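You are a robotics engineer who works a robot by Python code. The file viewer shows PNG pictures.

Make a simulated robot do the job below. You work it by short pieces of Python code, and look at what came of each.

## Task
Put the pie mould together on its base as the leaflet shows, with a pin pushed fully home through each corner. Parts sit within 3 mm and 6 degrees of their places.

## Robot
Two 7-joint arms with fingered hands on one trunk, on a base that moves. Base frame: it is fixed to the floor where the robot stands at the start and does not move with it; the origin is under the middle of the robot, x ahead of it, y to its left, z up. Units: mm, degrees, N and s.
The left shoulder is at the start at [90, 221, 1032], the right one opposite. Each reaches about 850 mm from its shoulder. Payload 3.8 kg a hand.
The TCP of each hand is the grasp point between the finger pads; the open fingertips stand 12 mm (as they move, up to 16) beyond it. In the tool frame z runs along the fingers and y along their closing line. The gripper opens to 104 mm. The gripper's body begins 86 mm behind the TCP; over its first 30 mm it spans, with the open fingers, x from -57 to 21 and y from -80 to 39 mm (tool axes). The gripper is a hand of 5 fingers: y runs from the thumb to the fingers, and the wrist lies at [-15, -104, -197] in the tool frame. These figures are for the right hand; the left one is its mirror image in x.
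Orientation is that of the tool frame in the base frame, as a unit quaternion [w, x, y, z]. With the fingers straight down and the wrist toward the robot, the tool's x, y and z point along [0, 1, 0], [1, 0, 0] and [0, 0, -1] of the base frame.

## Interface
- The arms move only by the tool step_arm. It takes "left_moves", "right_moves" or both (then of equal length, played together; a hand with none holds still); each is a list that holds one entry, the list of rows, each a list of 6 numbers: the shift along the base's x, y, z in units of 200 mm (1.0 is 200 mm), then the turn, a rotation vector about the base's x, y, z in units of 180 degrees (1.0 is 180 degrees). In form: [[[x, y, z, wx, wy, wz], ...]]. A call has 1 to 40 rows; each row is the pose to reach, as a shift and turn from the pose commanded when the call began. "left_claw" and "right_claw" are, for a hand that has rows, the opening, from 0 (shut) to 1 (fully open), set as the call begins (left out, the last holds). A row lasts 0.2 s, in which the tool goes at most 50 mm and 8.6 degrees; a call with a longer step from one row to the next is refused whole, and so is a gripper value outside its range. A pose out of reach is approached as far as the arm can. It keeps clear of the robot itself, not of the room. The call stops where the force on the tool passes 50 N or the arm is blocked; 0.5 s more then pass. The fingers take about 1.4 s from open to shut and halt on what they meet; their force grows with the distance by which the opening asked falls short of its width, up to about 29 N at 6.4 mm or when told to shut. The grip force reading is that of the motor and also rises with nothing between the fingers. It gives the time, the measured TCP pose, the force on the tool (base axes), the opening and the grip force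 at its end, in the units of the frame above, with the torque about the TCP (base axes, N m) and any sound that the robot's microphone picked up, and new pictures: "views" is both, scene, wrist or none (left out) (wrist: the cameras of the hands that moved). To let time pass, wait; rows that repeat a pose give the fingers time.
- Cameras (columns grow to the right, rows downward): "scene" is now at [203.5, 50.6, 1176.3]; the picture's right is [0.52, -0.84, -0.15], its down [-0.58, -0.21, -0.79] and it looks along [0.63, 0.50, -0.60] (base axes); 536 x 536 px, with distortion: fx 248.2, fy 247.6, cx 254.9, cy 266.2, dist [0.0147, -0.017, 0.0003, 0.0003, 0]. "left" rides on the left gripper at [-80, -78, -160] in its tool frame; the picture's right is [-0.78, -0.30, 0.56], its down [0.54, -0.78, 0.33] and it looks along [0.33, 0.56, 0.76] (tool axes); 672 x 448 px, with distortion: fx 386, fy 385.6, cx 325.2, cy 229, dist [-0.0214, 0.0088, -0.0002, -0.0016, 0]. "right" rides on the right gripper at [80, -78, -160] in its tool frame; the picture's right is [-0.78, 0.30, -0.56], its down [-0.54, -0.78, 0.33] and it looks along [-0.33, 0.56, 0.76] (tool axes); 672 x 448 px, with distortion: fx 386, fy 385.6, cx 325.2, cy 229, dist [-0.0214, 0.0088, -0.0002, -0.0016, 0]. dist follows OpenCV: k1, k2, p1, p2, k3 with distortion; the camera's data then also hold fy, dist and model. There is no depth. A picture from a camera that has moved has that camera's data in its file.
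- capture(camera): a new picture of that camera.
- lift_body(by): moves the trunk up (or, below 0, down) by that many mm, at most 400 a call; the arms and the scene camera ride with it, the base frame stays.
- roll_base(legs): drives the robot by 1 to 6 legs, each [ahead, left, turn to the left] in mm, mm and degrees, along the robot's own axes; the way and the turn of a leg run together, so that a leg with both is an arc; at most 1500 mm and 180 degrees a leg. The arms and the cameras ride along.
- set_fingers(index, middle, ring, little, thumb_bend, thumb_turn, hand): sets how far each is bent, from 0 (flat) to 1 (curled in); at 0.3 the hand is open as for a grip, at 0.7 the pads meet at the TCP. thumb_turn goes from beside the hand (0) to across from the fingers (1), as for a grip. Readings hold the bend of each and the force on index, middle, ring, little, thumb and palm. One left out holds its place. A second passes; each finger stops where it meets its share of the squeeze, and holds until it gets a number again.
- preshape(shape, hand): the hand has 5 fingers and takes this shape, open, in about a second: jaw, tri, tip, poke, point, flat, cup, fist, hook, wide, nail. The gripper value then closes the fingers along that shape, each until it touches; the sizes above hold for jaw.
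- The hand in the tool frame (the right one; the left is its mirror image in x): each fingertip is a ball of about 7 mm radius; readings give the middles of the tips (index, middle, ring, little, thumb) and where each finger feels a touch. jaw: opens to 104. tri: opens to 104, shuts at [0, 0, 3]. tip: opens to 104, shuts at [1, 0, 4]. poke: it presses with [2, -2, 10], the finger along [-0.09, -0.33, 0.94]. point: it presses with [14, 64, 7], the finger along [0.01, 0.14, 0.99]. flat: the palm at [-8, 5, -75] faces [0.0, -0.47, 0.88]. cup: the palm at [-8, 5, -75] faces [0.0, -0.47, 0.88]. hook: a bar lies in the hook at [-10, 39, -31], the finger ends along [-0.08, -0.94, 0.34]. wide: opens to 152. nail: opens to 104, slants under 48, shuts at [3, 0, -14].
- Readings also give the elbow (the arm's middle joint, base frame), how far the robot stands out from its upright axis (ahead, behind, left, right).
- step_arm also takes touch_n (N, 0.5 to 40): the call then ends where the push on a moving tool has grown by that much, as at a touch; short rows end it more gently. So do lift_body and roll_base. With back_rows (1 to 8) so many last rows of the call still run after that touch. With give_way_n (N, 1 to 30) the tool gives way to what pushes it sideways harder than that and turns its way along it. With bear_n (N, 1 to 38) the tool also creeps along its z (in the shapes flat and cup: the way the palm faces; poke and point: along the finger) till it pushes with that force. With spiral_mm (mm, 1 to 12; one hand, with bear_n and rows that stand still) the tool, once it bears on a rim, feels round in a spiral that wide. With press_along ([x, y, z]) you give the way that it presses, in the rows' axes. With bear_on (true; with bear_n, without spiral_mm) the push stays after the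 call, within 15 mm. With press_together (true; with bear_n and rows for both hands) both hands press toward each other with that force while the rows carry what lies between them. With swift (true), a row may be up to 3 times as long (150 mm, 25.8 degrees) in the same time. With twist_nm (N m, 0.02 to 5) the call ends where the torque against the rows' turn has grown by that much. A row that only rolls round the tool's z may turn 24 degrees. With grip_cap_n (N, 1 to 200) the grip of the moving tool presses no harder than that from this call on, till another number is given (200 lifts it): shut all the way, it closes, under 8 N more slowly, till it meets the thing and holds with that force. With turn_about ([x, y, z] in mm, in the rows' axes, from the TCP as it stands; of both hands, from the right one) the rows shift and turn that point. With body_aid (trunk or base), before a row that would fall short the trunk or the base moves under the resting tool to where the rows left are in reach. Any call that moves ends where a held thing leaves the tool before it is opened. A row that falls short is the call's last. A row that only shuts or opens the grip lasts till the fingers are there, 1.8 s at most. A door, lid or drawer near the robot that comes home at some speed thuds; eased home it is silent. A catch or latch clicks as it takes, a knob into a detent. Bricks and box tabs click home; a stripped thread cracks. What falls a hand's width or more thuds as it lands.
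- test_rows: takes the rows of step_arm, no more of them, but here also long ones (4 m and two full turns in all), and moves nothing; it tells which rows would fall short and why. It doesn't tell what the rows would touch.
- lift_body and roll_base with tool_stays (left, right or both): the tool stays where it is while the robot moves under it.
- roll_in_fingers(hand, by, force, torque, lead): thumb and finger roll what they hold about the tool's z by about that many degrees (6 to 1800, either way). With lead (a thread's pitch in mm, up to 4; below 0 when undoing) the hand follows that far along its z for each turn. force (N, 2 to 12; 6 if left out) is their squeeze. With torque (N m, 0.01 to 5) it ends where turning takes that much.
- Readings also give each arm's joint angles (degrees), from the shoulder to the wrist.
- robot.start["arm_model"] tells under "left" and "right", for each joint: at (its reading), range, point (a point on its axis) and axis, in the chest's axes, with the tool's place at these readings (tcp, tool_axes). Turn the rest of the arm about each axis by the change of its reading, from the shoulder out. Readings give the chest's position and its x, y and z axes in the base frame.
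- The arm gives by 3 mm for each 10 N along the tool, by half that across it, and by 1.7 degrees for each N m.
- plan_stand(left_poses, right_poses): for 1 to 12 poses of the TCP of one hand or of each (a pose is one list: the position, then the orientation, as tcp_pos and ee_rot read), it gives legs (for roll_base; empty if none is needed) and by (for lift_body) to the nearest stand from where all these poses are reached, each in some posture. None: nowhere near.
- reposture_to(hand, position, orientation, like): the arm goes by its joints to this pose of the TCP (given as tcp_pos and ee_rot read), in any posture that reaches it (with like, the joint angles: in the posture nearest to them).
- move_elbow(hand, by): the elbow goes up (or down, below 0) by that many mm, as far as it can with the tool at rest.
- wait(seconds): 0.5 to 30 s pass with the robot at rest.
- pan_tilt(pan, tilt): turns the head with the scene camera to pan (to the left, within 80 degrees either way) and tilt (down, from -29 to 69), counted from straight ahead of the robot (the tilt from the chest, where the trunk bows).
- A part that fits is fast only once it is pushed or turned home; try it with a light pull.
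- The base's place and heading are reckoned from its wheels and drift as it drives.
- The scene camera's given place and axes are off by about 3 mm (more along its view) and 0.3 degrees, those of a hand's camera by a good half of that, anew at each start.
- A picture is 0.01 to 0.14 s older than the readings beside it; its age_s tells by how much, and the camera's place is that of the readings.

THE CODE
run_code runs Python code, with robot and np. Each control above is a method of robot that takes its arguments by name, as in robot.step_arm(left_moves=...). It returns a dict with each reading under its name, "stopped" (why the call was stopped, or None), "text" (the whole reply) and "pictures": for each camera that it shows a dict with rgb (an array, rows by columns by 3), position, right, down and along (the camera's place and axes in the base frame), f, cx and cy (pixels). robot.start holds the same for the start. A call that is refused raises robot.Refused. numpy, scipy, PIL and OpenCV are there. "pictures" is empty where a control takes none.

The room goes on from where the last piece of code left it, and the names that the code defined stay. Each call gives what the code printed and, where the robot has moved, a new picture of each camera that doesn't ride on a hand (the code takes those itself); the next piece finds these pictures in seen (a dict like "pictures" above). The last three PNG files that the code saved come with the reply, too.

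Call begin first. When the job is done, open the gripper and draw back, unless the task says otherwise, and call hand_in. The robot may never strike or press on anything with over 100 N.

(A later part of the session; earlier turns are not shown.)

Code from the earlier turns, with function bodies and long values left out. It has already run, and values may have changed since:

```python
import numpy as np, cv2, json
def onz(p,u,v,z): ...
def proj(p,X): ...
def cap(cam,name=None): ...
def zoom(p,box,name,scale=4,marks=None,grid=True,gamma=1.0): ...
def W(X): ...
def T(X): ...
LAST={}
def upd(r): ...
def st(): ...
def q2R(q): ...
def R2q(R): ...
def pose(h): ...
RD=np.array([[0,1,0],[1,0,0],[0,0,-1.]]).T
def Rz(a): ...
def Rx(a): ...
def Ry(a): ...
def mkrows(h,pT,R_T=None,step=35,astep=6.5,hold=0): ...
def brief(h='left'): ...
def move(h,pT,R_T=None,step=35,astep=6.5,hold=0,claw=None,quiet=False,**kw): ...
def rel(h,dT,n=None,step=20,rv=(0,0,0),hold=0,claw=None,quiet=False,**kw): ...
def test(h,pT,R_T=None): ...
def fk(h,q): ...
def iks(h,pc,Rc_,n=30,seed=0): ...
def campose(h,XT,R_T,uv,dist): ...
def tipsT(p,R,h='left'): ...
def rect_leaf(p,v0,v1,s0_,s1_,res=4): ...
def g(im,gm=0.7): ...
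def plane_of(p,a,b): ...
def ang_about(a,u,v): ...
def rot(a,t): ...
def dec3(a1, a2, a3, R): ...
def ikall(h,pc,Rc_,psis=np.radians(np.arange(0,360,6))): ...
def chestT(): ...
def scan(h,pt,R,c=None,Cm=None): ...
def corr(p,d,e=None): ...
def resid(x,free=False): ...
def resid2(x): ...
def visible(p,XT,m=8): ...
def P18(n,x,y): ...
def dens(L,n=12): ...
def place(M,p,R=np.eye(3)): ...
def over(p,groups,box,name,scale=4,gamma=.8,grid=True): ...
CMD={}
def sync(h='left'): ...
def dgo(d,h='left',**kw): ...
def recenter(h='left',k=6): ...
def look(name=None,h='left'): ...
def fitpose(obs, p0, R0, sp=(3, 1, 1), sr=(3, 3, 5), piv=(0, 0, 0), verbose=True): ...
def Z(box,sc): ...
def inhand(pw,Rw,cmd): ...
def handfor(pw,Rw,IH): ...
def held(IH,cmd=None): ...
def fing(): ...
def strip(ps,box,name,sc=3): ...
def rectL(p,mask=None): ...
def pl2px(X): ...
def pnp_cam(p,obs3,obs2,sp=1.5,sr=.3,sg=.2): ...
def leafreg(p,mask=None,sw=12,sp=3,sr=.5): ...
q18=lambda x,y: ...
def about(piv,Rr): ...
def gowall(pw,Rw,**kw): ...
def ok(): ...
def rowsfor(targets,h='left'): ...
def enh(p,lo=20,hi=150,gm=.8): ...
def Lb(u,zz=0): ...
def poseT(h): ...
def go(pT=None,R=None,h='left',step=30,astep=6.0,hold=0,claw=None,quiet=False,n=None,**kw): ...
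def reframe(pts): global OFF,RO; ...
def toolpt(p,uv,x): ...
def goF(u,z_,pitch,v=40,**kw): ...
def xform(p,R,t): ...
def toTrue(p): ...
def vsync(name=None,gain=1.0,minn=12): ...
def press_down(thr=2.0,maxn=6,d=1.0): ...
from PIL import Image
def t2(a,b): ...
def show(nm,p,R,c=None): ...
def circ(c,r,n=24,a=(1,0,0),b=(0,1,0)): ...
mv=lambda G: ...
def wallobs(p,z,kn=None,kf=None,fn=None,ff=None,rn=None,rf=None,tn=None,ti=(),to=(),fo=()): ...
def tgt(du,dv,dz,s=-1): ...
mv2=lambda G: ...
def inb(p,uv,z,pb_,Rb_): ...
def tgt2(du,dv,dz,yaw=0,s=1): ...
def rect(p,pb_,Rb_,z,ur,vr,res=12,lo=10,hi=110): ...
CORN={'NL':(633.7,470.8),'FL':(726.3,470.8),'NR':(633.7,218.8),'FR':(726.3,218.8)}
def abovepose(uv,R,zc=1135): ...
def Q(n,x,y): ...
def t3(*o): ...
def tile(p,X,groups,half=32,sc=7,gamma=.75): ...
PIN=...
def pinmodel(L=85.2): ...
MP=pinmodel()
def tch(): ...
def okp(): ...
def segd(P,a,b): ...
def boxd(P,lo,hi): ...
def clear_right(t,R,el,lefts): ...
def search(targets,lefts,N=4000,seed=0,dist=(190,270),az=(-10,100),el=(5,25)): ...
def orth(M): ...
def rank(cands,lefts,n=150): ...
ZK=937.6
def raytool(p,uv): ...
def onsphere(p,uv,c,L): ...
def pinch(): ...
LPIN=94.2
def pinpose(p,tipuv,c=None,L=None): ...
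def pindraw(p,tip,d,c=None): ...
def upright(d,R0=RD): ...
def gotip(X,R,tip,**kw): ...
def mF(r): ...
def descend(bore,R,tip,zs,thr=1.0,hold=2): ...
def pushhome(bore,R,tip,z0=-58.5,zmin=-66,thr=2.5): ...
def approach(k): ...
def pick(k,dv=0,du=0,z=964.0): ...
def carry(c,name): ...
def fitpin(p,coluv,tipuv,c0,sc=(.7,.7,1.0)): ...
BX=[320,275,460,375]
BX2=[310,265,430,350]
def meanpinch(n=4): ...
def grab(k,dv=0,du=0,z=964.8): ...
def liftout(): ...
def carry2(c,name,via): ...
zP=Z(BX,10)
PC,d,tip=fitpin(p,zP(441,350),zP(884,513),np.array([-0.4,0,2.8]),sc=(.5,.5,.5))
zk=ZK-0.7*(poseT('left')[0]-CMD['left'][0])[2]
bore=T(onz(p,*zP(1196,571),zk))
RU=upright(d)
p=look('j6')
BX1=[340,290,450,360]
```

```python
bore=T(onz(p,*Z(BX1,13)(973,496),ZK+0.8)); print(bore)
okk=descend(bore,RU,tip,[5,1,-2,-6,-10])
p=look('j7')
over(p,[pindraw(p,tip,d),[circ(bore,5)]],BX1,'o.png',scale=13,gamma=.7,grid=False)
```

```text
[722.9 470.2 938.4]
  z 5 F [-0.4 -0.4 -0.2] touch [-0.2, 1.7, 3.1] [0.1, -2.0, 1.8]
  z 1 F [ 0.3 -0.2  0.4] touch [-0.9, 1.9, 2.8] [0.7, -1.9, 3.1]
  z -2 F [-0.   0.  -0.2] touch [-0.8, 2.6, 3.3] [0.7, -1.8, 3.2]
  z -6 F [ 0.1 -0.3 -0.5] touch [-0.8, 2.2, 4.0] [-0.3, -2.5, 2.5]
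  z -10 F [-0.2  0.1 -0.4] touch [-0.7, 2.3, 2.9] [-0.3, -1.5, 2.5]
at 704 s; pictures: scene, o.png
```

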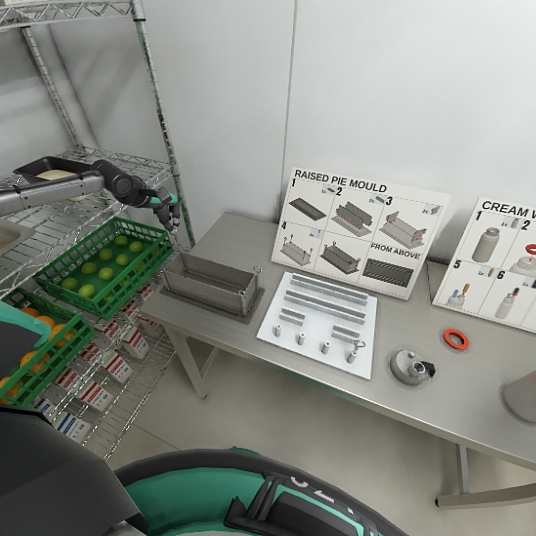

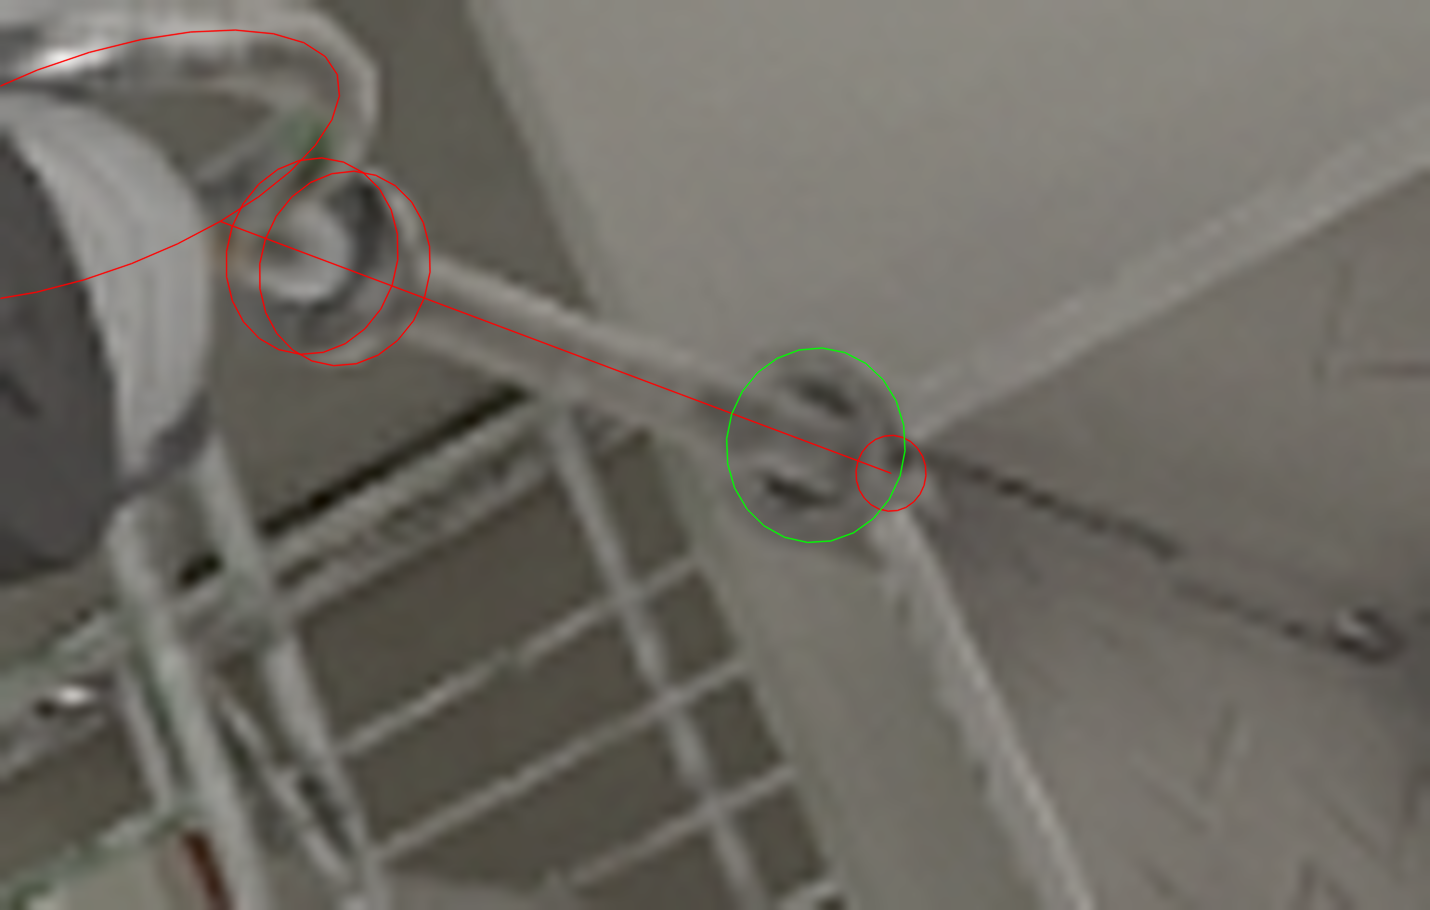

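```python
def descend2(bore,R,tip,zs,z0,thr=1.2):
    for z in zs:
        r=gotip(bore+[0,0,z],R,tip,step=4,hold=2,touch_n=2,quiet=True);F=mF(r);t=LAST['left_touch']
        print('  z',z,'F',F,'touch',t[0],t[4],LAST['left_finger forces'][0])
        if r['stopped'] or F[2]>thr or not okp() or pinch()[2]<z0-1.3: print('halt');return False
    return True
okk=descend2(bore,RU,tip,[-18,-26,-29,-32,-35,-38,-46,-54,-59.5],PC[2])
p=look('j8')
over(p,[pindraw(p,tip,d),[circ(bore,5)]],BX2,'o.png',scale=10,gamma=.7,grid=False)
```

```text
z -18 F [-0.1 -0.1 -0.2] touch [-1.1, 2.4, 3.8] [-0.6, -1.7, 3.6] 4.3
  z -26 F [ 0.2  0.2 -0.4] touch [-0.3, 1.9, 3.8] [0.4, -2.7, 3.4] 4.3
  z -29 F [0.4 0.2 0. ] touch [-1.4, 2.2, 2.9] [-0.1, -2.1, 2.6] 4.3
  z -32 F [ 0.  -0.2  0.4] touch [-1.1, 2.0, 2.7] [0.1, -3.0, 2.4] 4.3
  z -35 F [ 0.2 -0.3 -0.7] touch [-0.6, 1.9, 2.8] [0.0, -2.6, 3.3] 4.3
  z -38 F [ 0.1  0.6 -0.3] touch [-0.6, 2.6, 3.1] [-0.8, -1.9, 2.9] 4.3
  z -46 F [-0.1  0.1  0.2] touch [-0.9, 2.2, 3.0] [0.2, -1.8, 3.5] 4.3
  z -54 F [-0.  -0.5  0. ] touch [-0.7, 2.5, 2.8] [0.0, -2.7, 3.2] 4.3
  z -59.5 F [ 0.1  0.  -0.1] touch [-0.9, 1.5, 3.0] [-0.2, -2.5, 2.5] 4.3
at 712 s; pictures: scene, o.png
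```

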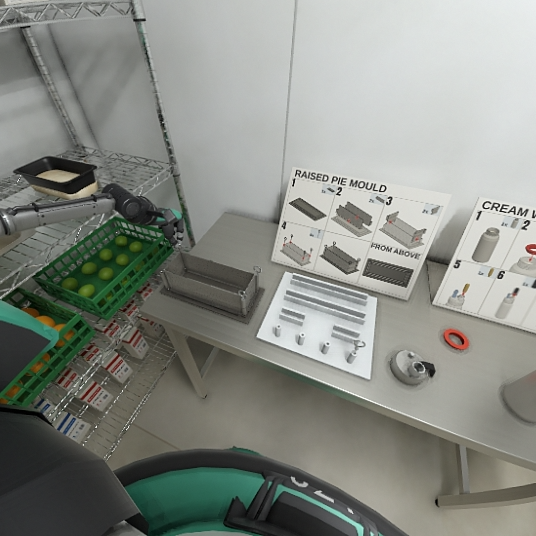

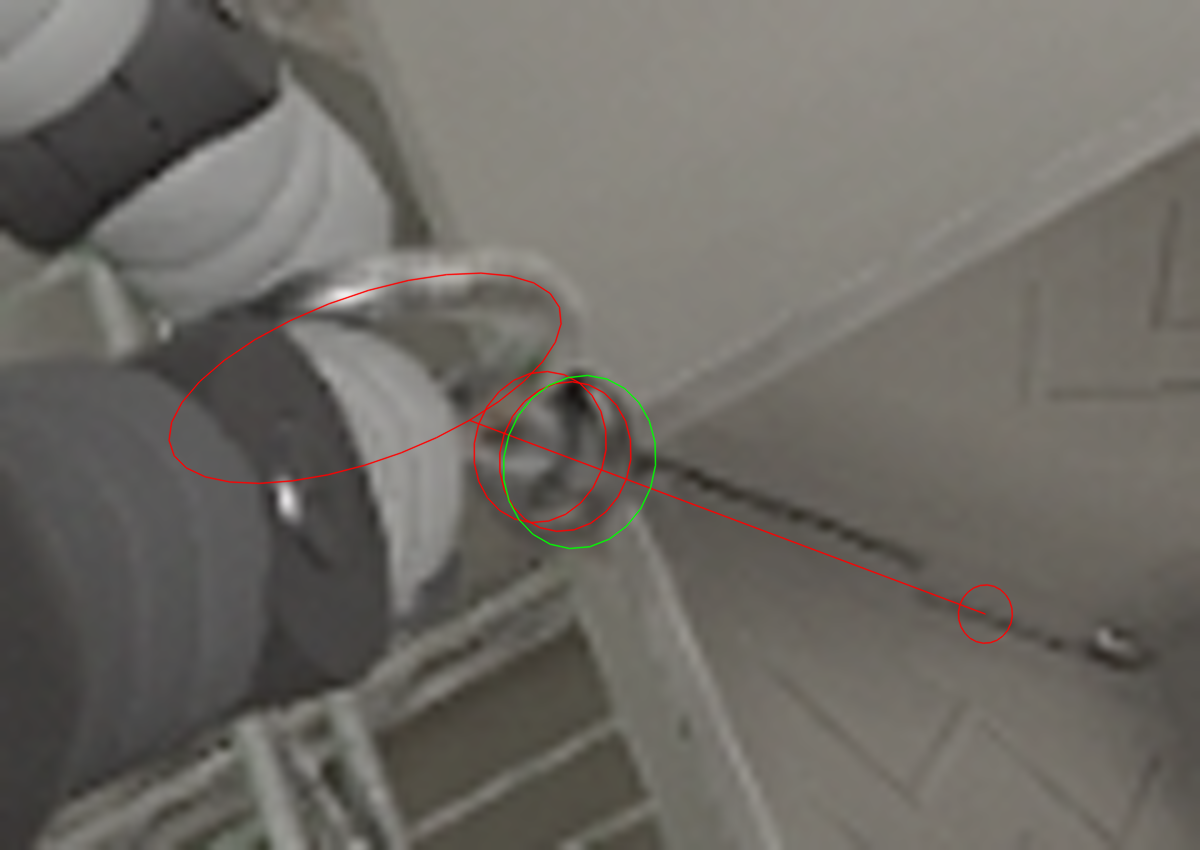

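```python
okk=descend2(bore,RU,tip,[-60.5],PC[2])
r=go(hold=5,claw=0.2); fing()
p=look('j9')
over(p,[place(MP[:3],bore+[0,0,22]),[circ(bore,5)]],BX2,'z.png',scale=9,gamma=.7,grid=False)
dgo((0,0,45),step=10,touch_n=3,quiet=True)
go((700,300,1040),RD,step=30,quiet=True)
go((640,20,1035),RD,step=30,quiet=True)
p=approach(4)
```

```text
z -60.5 F [-0.3  0.4  0. ] touch [-0.7, 1.9, 2.9] [-0.1, -1.9, 3.0] 4.2
left pT [722.8 470.4 973.8] ypr [ 0.2 -0.6  0.5] F [-0.2 -0.4  0.1] M [  4. -22. -10.] w 20.5 gf 0.0 elbowT [ 303.   515.  1274.9] q [56.9, 76.4, -74.2, 86.9, 71.5, -35.9, 17.4] stopped: None
    err [-0.39, -0.25, -1.23, 0.4, 0.08, 0.2] meanF [ 0.  0. -0.]
   tips [[0.4, 16.8, 4.0], [8.3, -3.2, -46.9], [25.3, -7.0, -56.0], [35.9, -9.4, -60.9], [-0.2, -19.1, 2.3]] F [0.1, 0.0, 0.1, 0.0, 0.0, 0.0] w 20.5 bend [0.61, 0.93, 0.95, 0.96, 0.62, 1.0]
leafreg n 40 rms 0.07 cam [0.19, -0.54, -0.51, 0.32, -0.28, 0.11] tcp [0.81, 0.51, 0.33, 0.32, -0.28, 0.11]
leafreg n 31 rms 0.07 cam [0.04, -1.0, -1.42, 0.18, 0.13, 0.18] tcp [-0.59, -0.25, -1.34, 0.18, 0.13, 0.18]
left pT [613.1 -62.4 964.9] ypr [-0.2  0.  -0.4] F [ 0.5  0.5 -0.2] M [ 10. -35.   0.] w 19.0 gf 0.0 elbowT [ 478.3  282.3 1180.1] q [62.7, 14.9, -90.3, 104.0, 24.8, -88.5, 89.6] stopped: None
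    err [-0.64, 0.67, 0.87, -0.41, 0.02, -0.21] meanF [-0.1  0.1 -0.1]
leafreg n 27 rms 0.08 cam [-0.32, 1.48, 1.43, -0.26, 0.07, -0.32] tcp [-0.07, 0.3, 0.96, -0.26, 0.07, -0.32]
at 727 s; pictures: scene, z.png, t.png, o.png
```

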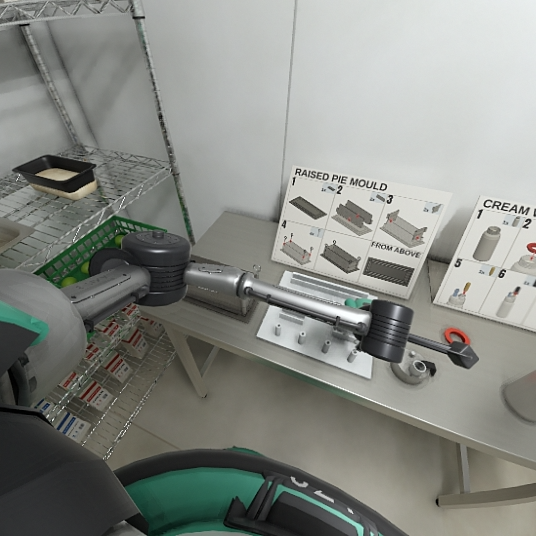

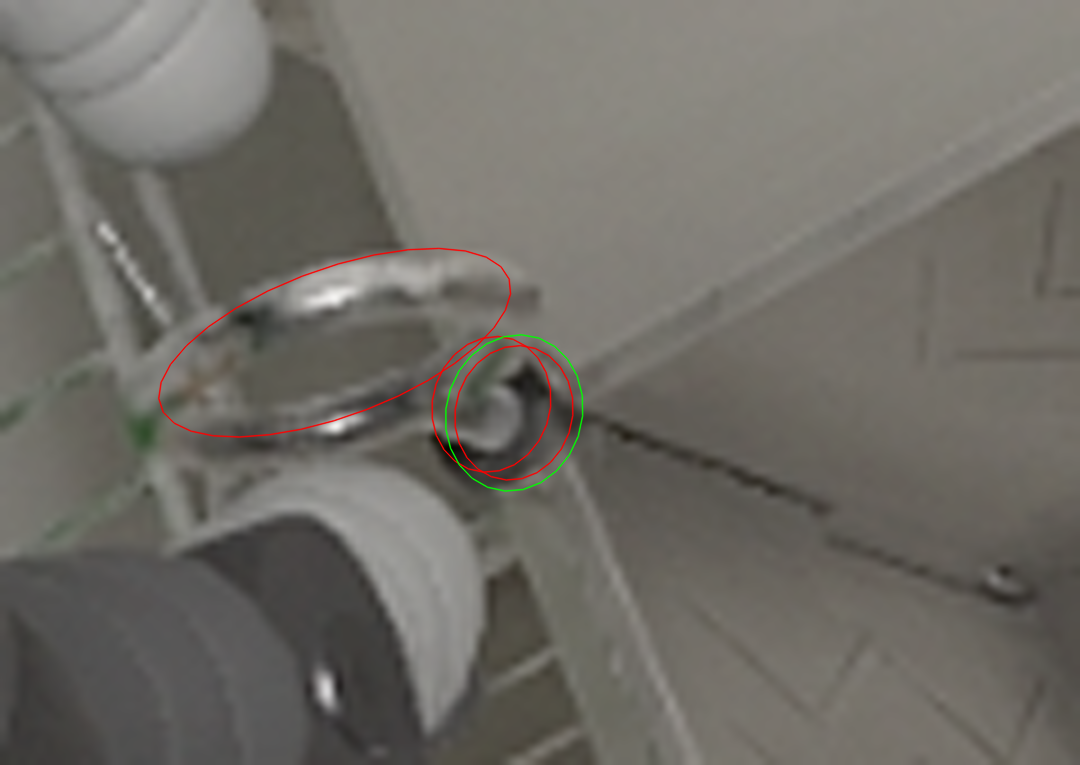

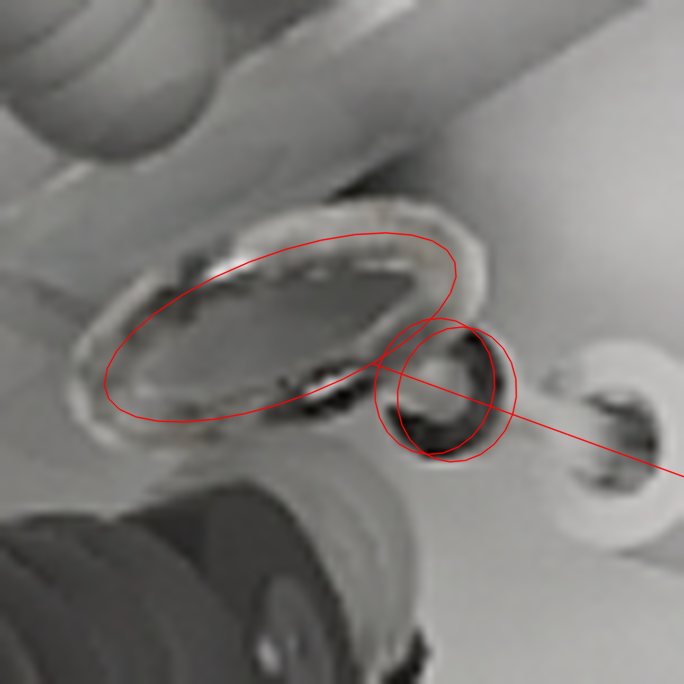

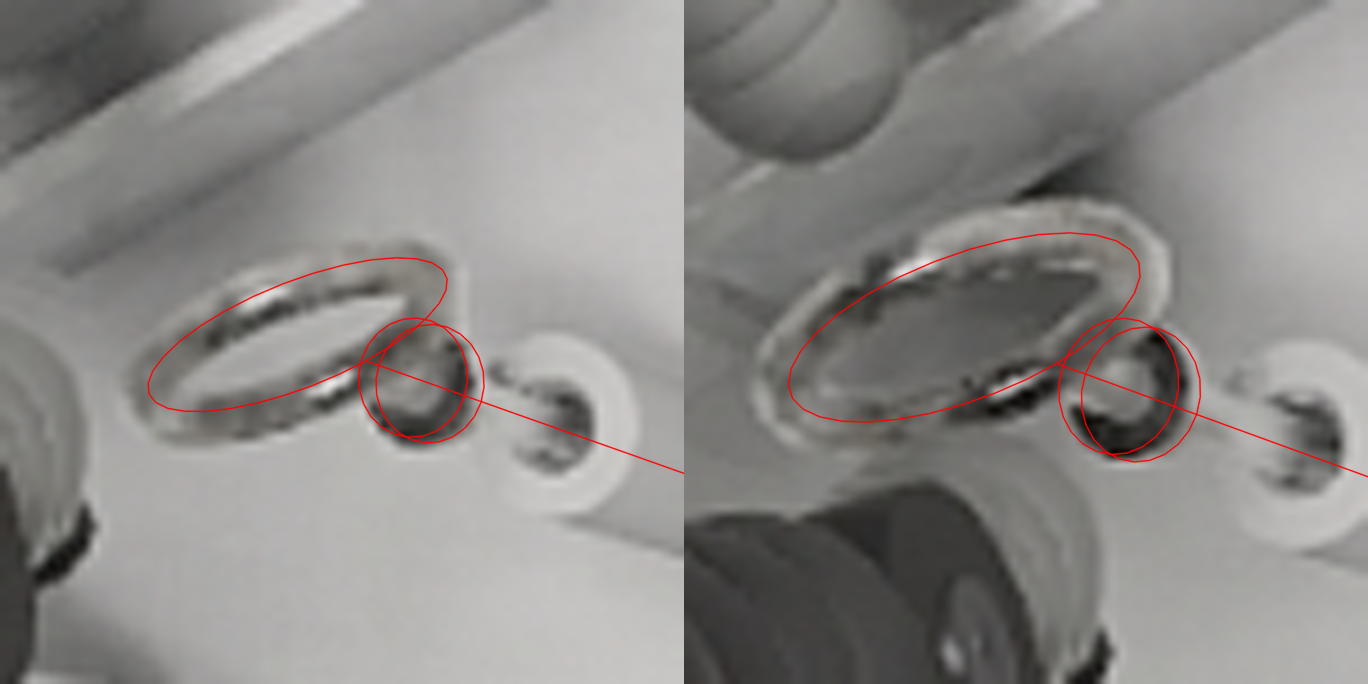

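```python
c=grab(4,du=-0.2,z=964.8)
```

```text
touch [[-1.4, -0.2, 2.3], None, None, None, [-1.4, -4.1, 0.6]] F 3.2 3.0 tips [-2.3, 3.6, 3.8] [0.0, -9.7, 2.8]
   pinch [-1.9 -1.7  1.4  2.9]
at 733 s; pictures: scene
```

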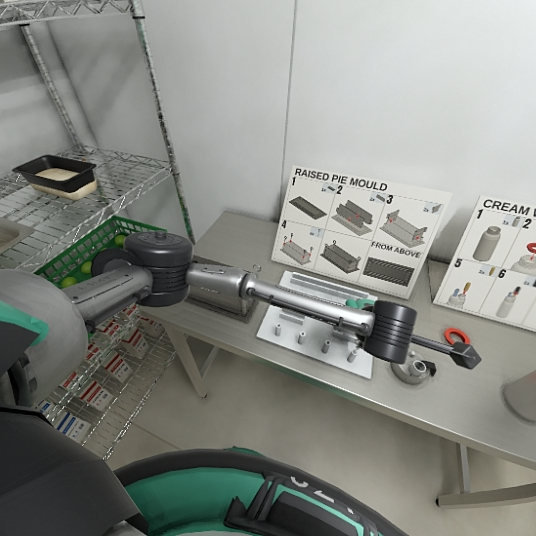

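```python
go(hold=4,claw=0.18,quiet=True)
p=vsync('k4a')
Image.fromarray(tile(p,PIN[4]-[0,0,8],[place(MP[:4],PIN[4])],half=38,sc=9)[0]).save('o.png')
z_=CMD['left'][0][2]; print(CMD['left'][0])
c=grab(4,du=-0.4,dv=0.5,z=z_+1.4)
```

```text
leafreg n 27 rms 0.09 cam [0.46, -0.95, 0.01, 0.16, 0.27, 0.1] tcp [-0.46, -0.36, -0.14, 0.16, 0.27, 0.1]
[613.  -63.7 964.7]
   touch [[-1.3, 0.4, 2.6], None, None, None, [-1.1, -4.6, 2.9]] F 3.9 3.8 tips [-1.8, 5.5, 4.3] [0.6, -9.9, 2.5]
   pinch [-1.  -1.9  3.1  3.9]
at 741 s; pictures: scene, t.png, o.png
```

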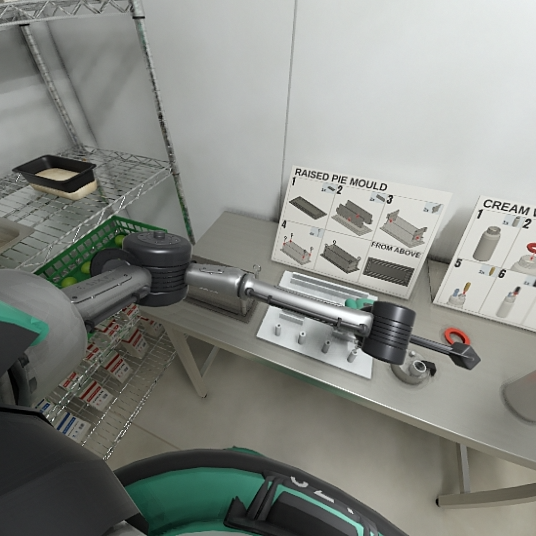

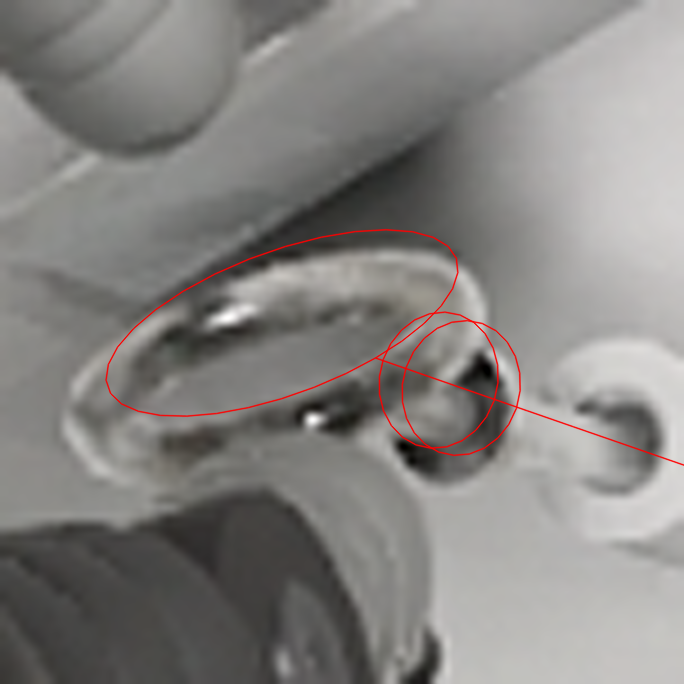

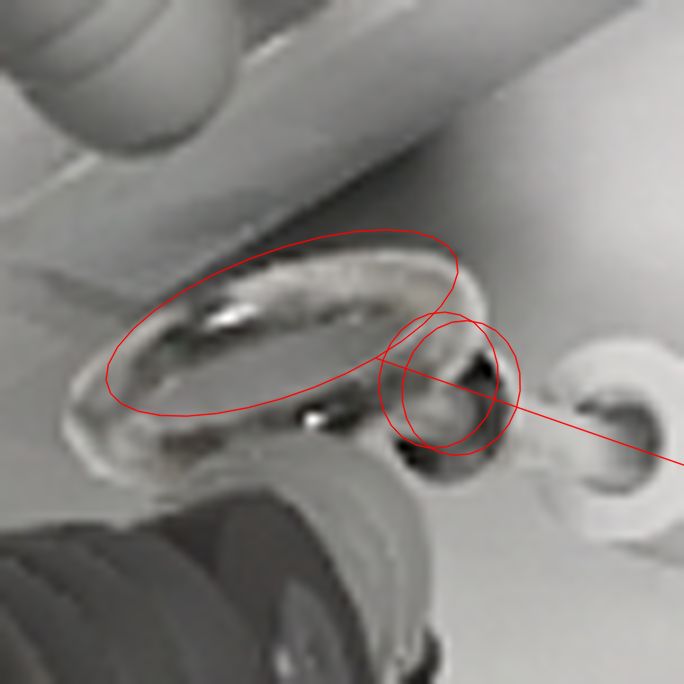

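```python
liftout()
p,PC=carry2('NL','k5',[(610,-55,1040),(597,150,1050),(597,430,1076)])
```

```text
pinch [-0.8 -1.9  3.   3.9]
   touch [[-1.1, 0.0, 3.5], None, None, None, [-0.9, -3.3, 2.8]] F 3.8 3.9 tips [-1.8, 5.5, 4.3] [0.6, -9.9, 2.5]
   touch [[-1.4, -0.2, 2.8], None, None, None, [-0.6, -3.9, 2.7]] F 4.0 4.0 tips [-1.8, 5.5, 4.3] [0.6, -9.9, 2.5]
   touch [[-1.6, -0.2, 2.3], None, None, None, [-2.1, -3.6, 3.1]] F 3.9 3.9 tips [-1.8, 5.5, 4.3] [0.6, -9.9, 2.5]
   touch [[-1.3, 0.1, 2.7], None, None, None, [-1.6, -3.9, 3.1]] F 3.9 3.8 tips [-1.8, 5.5, 4.3] [0.6, -9.9, 2.5]
left pT [ 635.3  472.1 1074. ] ypr [ 0.4 -0.5 -0.2] F [-0.1  0.4 -0.7] M [ 0.  0. 10.] w 0.0 gf 3.7 elbowT [ 207.8  529.1 1334.6] q [62.1, 99.3, -71.6, 111.0, 79.7, -42.8, 18.0] stopped: None
    err [0.08, -0.25, 0.0, -0.16, -0.51, 0.36] meanF [ 0.3  0.3 -0.1]
   pinch [-1.  -2.   2.8  3.9]
at 757 s; pictures: scene, z.png
```

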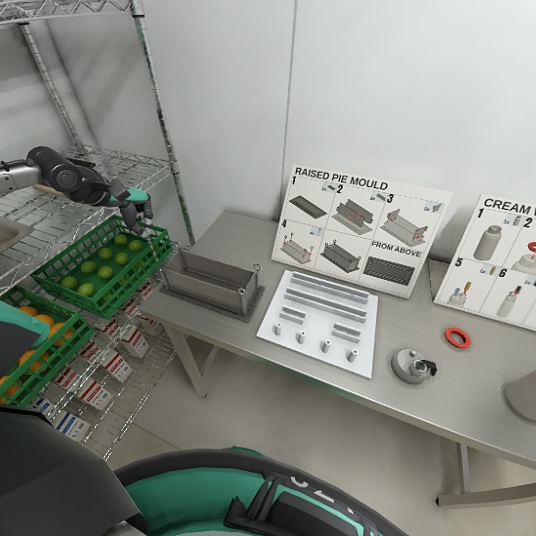

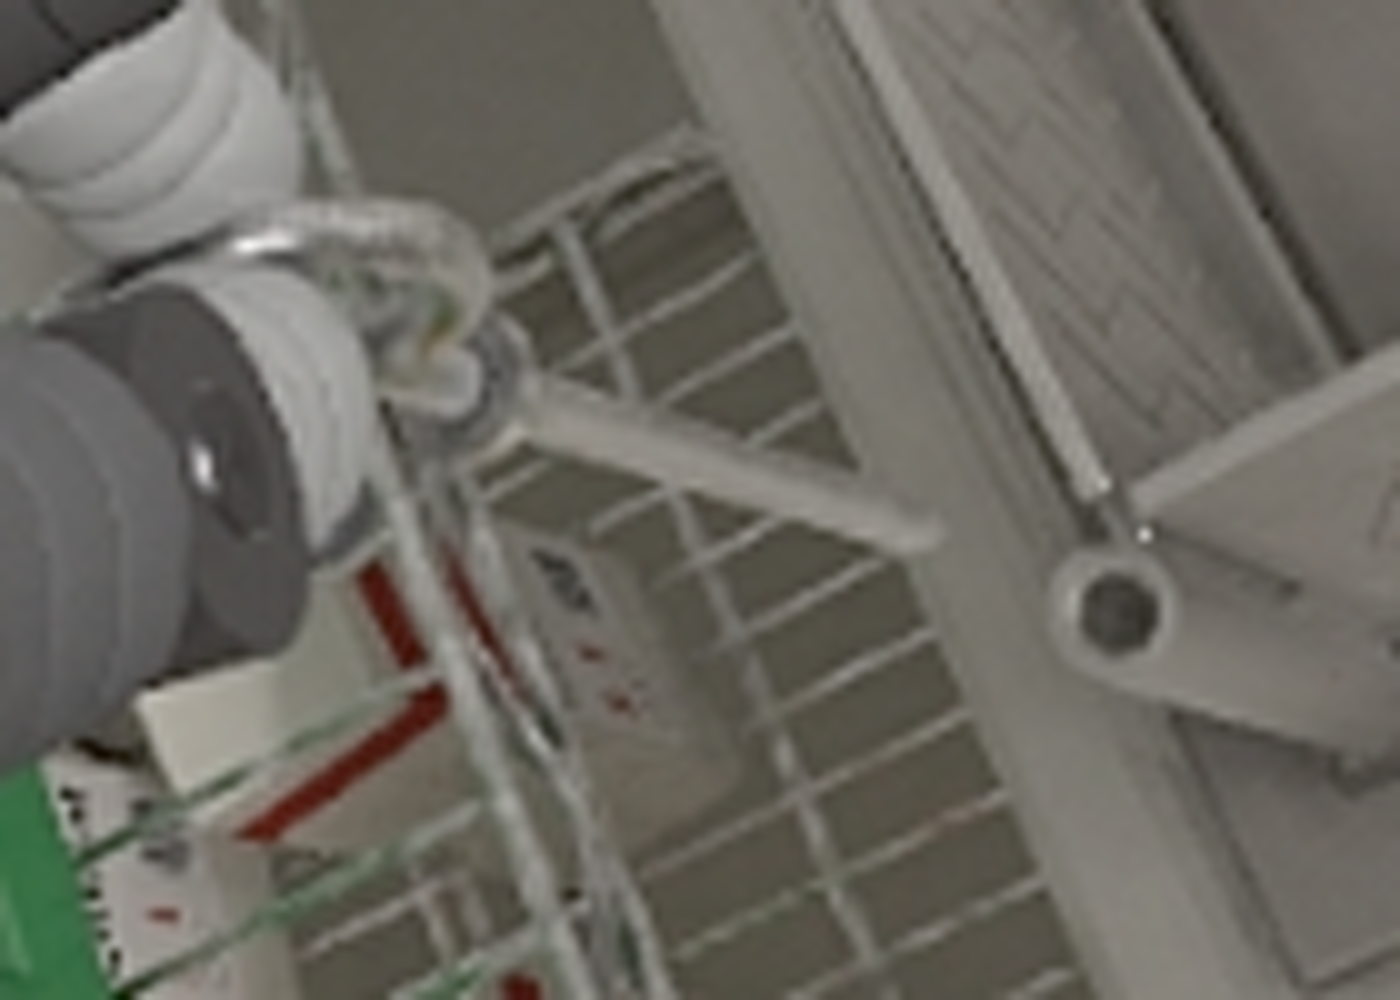

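```python
zP=Z(BX,10)
PC,d,tip=fitpin(p,zP(447,382),zP(918,527),PC,sc=(.5,.5,.5))
bore=T(onz(p,*zP(1114,613),ZK)); print('bore',bore)
RU=upright(d,Rz(5)@RD)
gotip(bore+[0,0,10],RU,tip,step=6,astep=1.5,hold=3,touch_n=1.5); tch()
p=look('k6')
zoom(p,BX1,'z.png',scale=13,grid=False,gamma=.7)
over(p,[pindraw(p,tip,d),[circ(bore,5),circ(bore,3),np.array([bore,bore+[0,0,10]])]],BX1,'o2.png',scale=13,gamma=.7,grid=False)
```

```text
c [-0.2 -2.4  2.6] tilt [-1.3 -0.7] tip [-2.3 -3.6 96.8] res [ 1.2 -1.4 -0.3  0.4  1.7 -0.8 -0.4]
bore [630.6 470.4 937.6]
left pT [ 632.3  469.3 1044.7] ypr [ 4.9 -1.1  1. ] F [ 0.1 -0.3 -0.5] M [-25. -13.  30.] w 0.0 gf 3.8 elbowT [ 209.6  526.4 1329.1] q [59.4, 98.6, -74.1, 113.0, 67.7, -39.9, 31.3] stopped: None
    err [-0.6, -1.5, 0.25, -0.24, -0.37, -0.13] meanF [-0.  -0.1 -0. ]
   touch [[-1.3, -0.4, 2.9], None, None, None, [-0.9, -4.1, 2.6]] F 3.9 3.9 tips [-1.8, 5.5, 4.3] [0.6, -9.9, 2.5]
at 759 s; pictures: scene, z.png, o2.png
```

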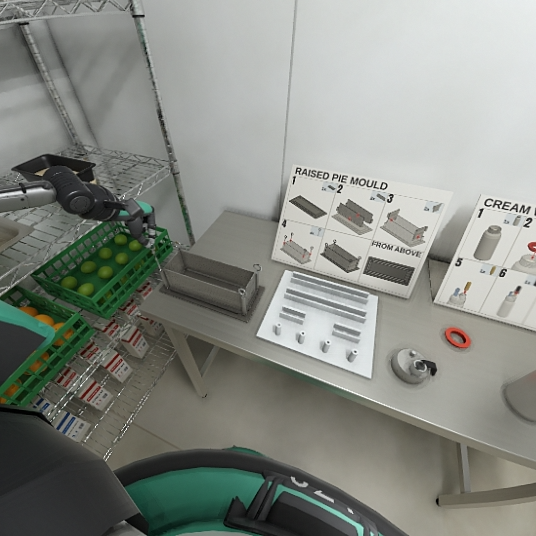

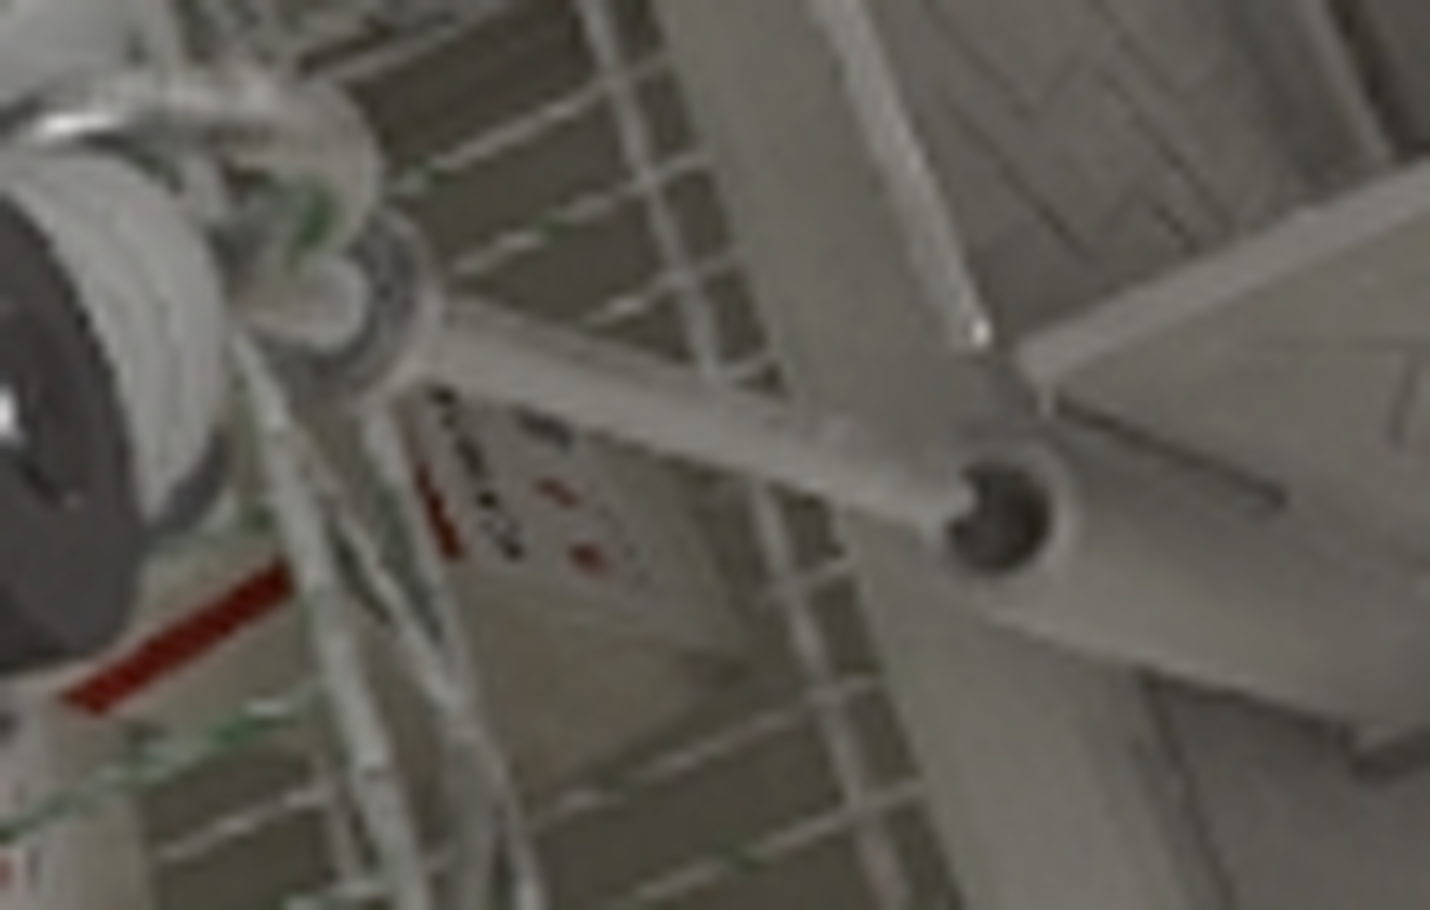

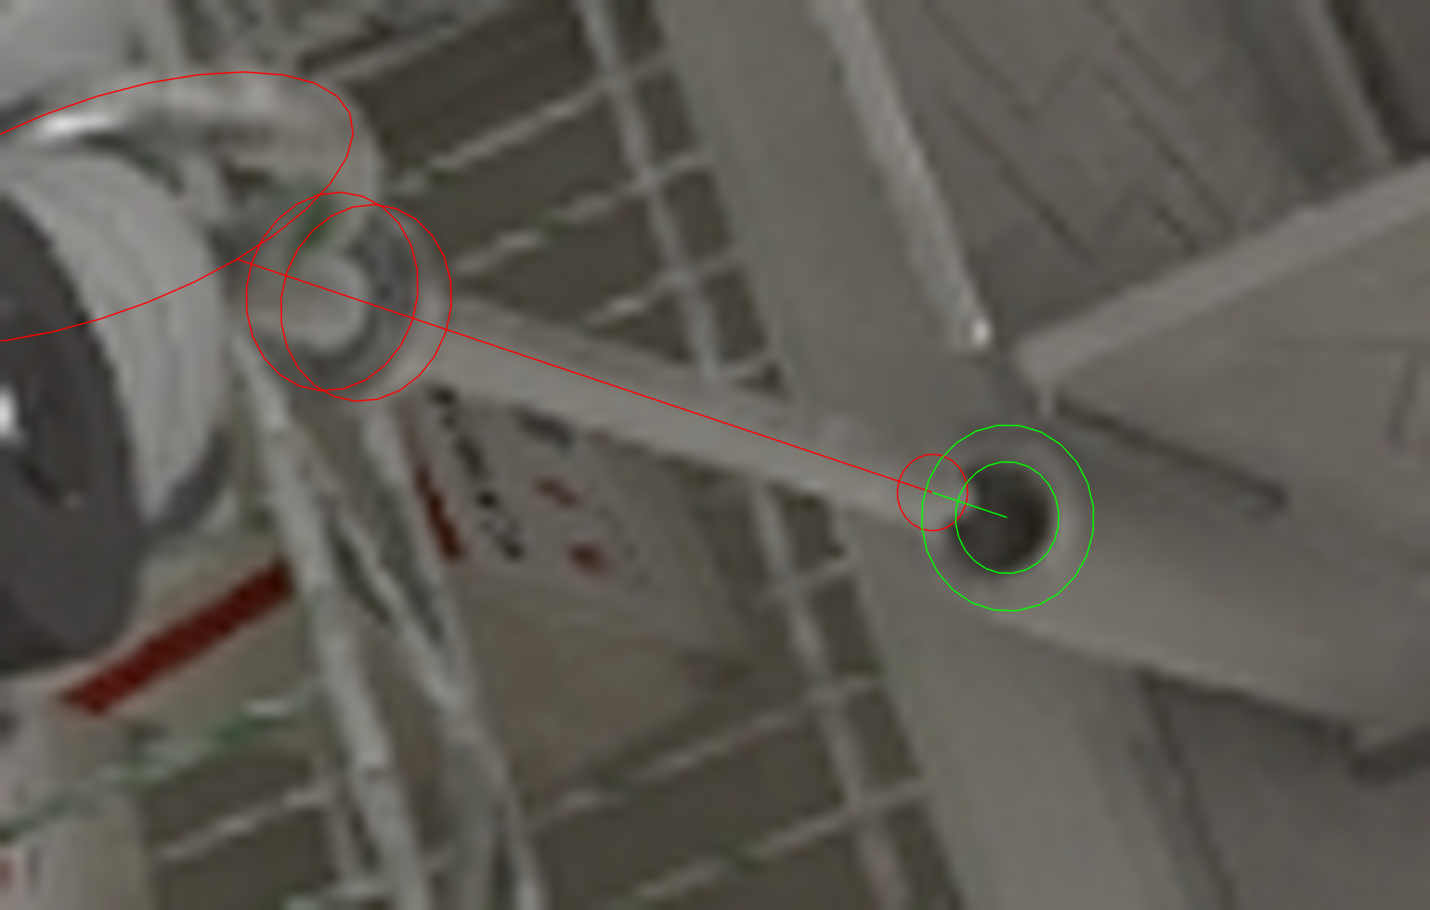

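```python
z13=Z(BX1,13)
PC,d,tip=fitpin(p,z13(322,300),z13(938,490),PC,sc=(.5,.5,.5))
bore=T(onz(p,*z13(996,518),ZK)); print(bore)
okk=descend2(bore,RU,tip,[5,1,-2,-6,-10],2.8)
p=look('k7')
over(p,[pindraw(p,tip,d),[circ(bore,5)]],BX1,'o.png',scale=13,gamma=.7,grid=False)
```

```text
c [ 0.2 -2.6  2.5] tilt [-1.8 -0.7] tip [-2.7 -3.7 96.7] res [ 0.7 -0.6 -0.2  0.2  0.8 -0.3 -0.2]
[630.7 471.  937.6]
  z 5 F [0.3 0.5 0.3] touch [-0.9, -0.1, 2.3] [-1.4, -3.8, 3.4] 3.9
  z 1 F [-0.  -0.5 -0.1] touch [-1.4, -0.5, 3.3] [-1.6, -4.0, 3.0] 3.9
  z -2 F [0.3 0.2 0. ] touch [-1.3, 0.3, 3.4] [-1.3, -4.3, 2.8] 3.9
  z -6 F [ 0.2  0.3 -0.2] touch [-1.0, 0.4, 3.2] [-0.9, -4.0, 2.6] 3.9
  z -10 F [ 0.1  0.3 -0.1] touch [-0.8, 0.2, 2.9] [-0.3, -4.0, 3.1] 3.9
at 763 s; pictures: scene, o.png
```

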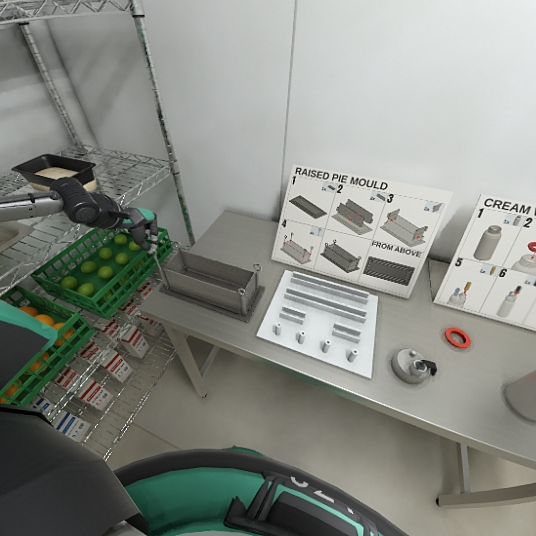

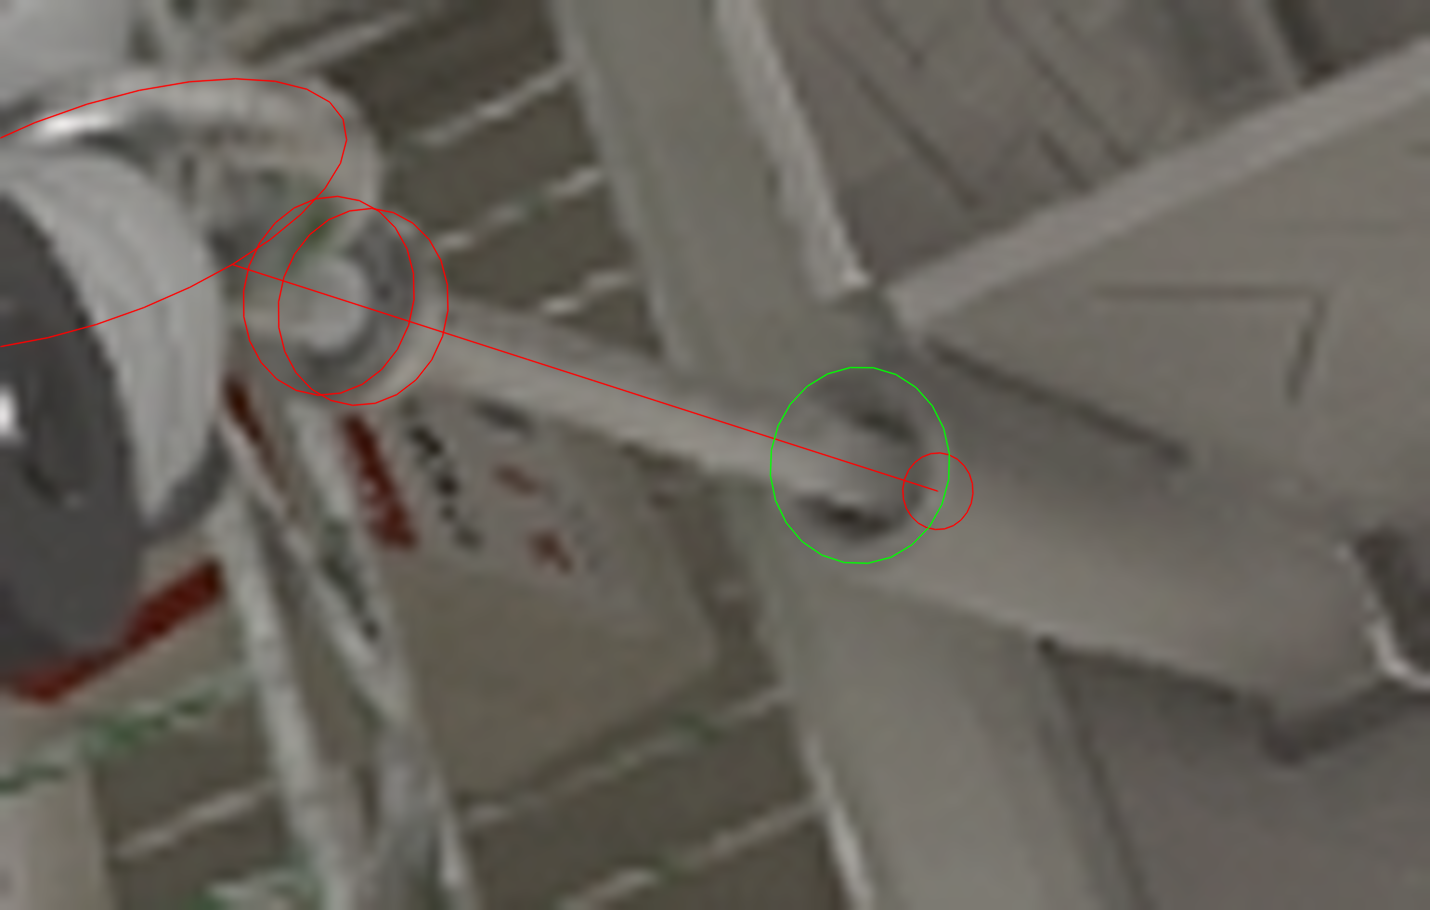

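```python
tip2=PC+LPIN*(RU.T@[0,0,-1.]); tipm=(tip+tip2)/2
okk=descend2(bore,RU,tipm,[-18],2.8) and descend2(bore,RU,tip2,[-26,-29,-32,-35,-38,-46,-54,-60],2.8)
a=look('k8')
over(a,[pindraw(a,tip2,(tip2-PC)/LPIN),[circ(bore,5)]],BX2,'o.png',scale=9,gamma=.7,grid=False)
if okk:
    r=go(hold=5,claw=0.2); fing()
    p=look('k9')
    over(p,[place(MP[:3],bore+[0,0,22]),[circ(bore,5)]],BX2,'z.png',scale=9,gamma=.7,grid=False)
    dgo((0,0,45),step=10,touch_n=3,quiet=True)
```

```text
z -18 F [-0.1  0.1 -0.3] touch [-1.9, 0.1, 2.5] [-0.5, -3.4, 2.6] 3.8
  z -26 F [ 0.1  0.2 -0.1] touch [-0.8, 0.7, 3.4] [-1.0, -3.6, 3.2] 3.9
  z -29 F [-0.2  0.4 -0.1] touch [-0.8, 0.6, 2.5] [-0.9, -3.7, 2.7] 3.9
  z -32 F [ 0.4 -0.5 -0.4] touch [-1.6, 0.0, 2.8] [-1.0, -4.1, 2.9] 3.9
  z -35 F [0.1 0.5 0. ] touch [-1.3, -0.5, 2.5] [-0.2, -4.0, 3.8] 3.9
  z -38 F [ 0.3  0.2 -0.8] touch [-1.3, -0.1, 2.9] [-1.8, -3.7, 3.3] 3.8
  z -46 F [-0.  -0.3 -0.7] touch [-1.5, 0.0, 2.9] [-0.9, -3.9, 2.9] 3.9
  z -54 F [ 0.1 -0.6 -0.1] touch [-1.2, -0.4, 2.8] [-1.7, -4.7, 1.3] 3.9
  z -60 F [ 0.2  0.2 -0.4] touch [-0.9, -0.5, 3.0] [-0.9, -3.6, 2.0] 3.8
left pT [633.3 471.4 974.6] ypr [ 4.9 -1.2  1. ] F [0.7 0.1 0.2] M [ 19.  -6. -20.] w 22.3 gf 0.1 elbowT [ 237.1  526.  1310.5] q [54.0, 93.5, -79.0, 108.2, 57.1, -31.6, 39.1] stopped: None
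    err [0.05, 0.41, 0.27, -0.26, -0.53, -0.13] meanF [ 0.3 -0.  -0.1]
   tips [[0.2, 17.5, 4.6], [7.2, -3.8, -46.8], [24.8, -7.2, -55.7], [36.2, -8.5, -62.9], [-0.6, -18.8, 2.5]] F [0.0, 0.0, 0.1, 0.0, 0.0, 0.0] w 22.3 bend [0.61, 0.93, 0.95, 0.97, 0.6, 1.0]
at 776 s; pictures: scene, o.png, z.png
```

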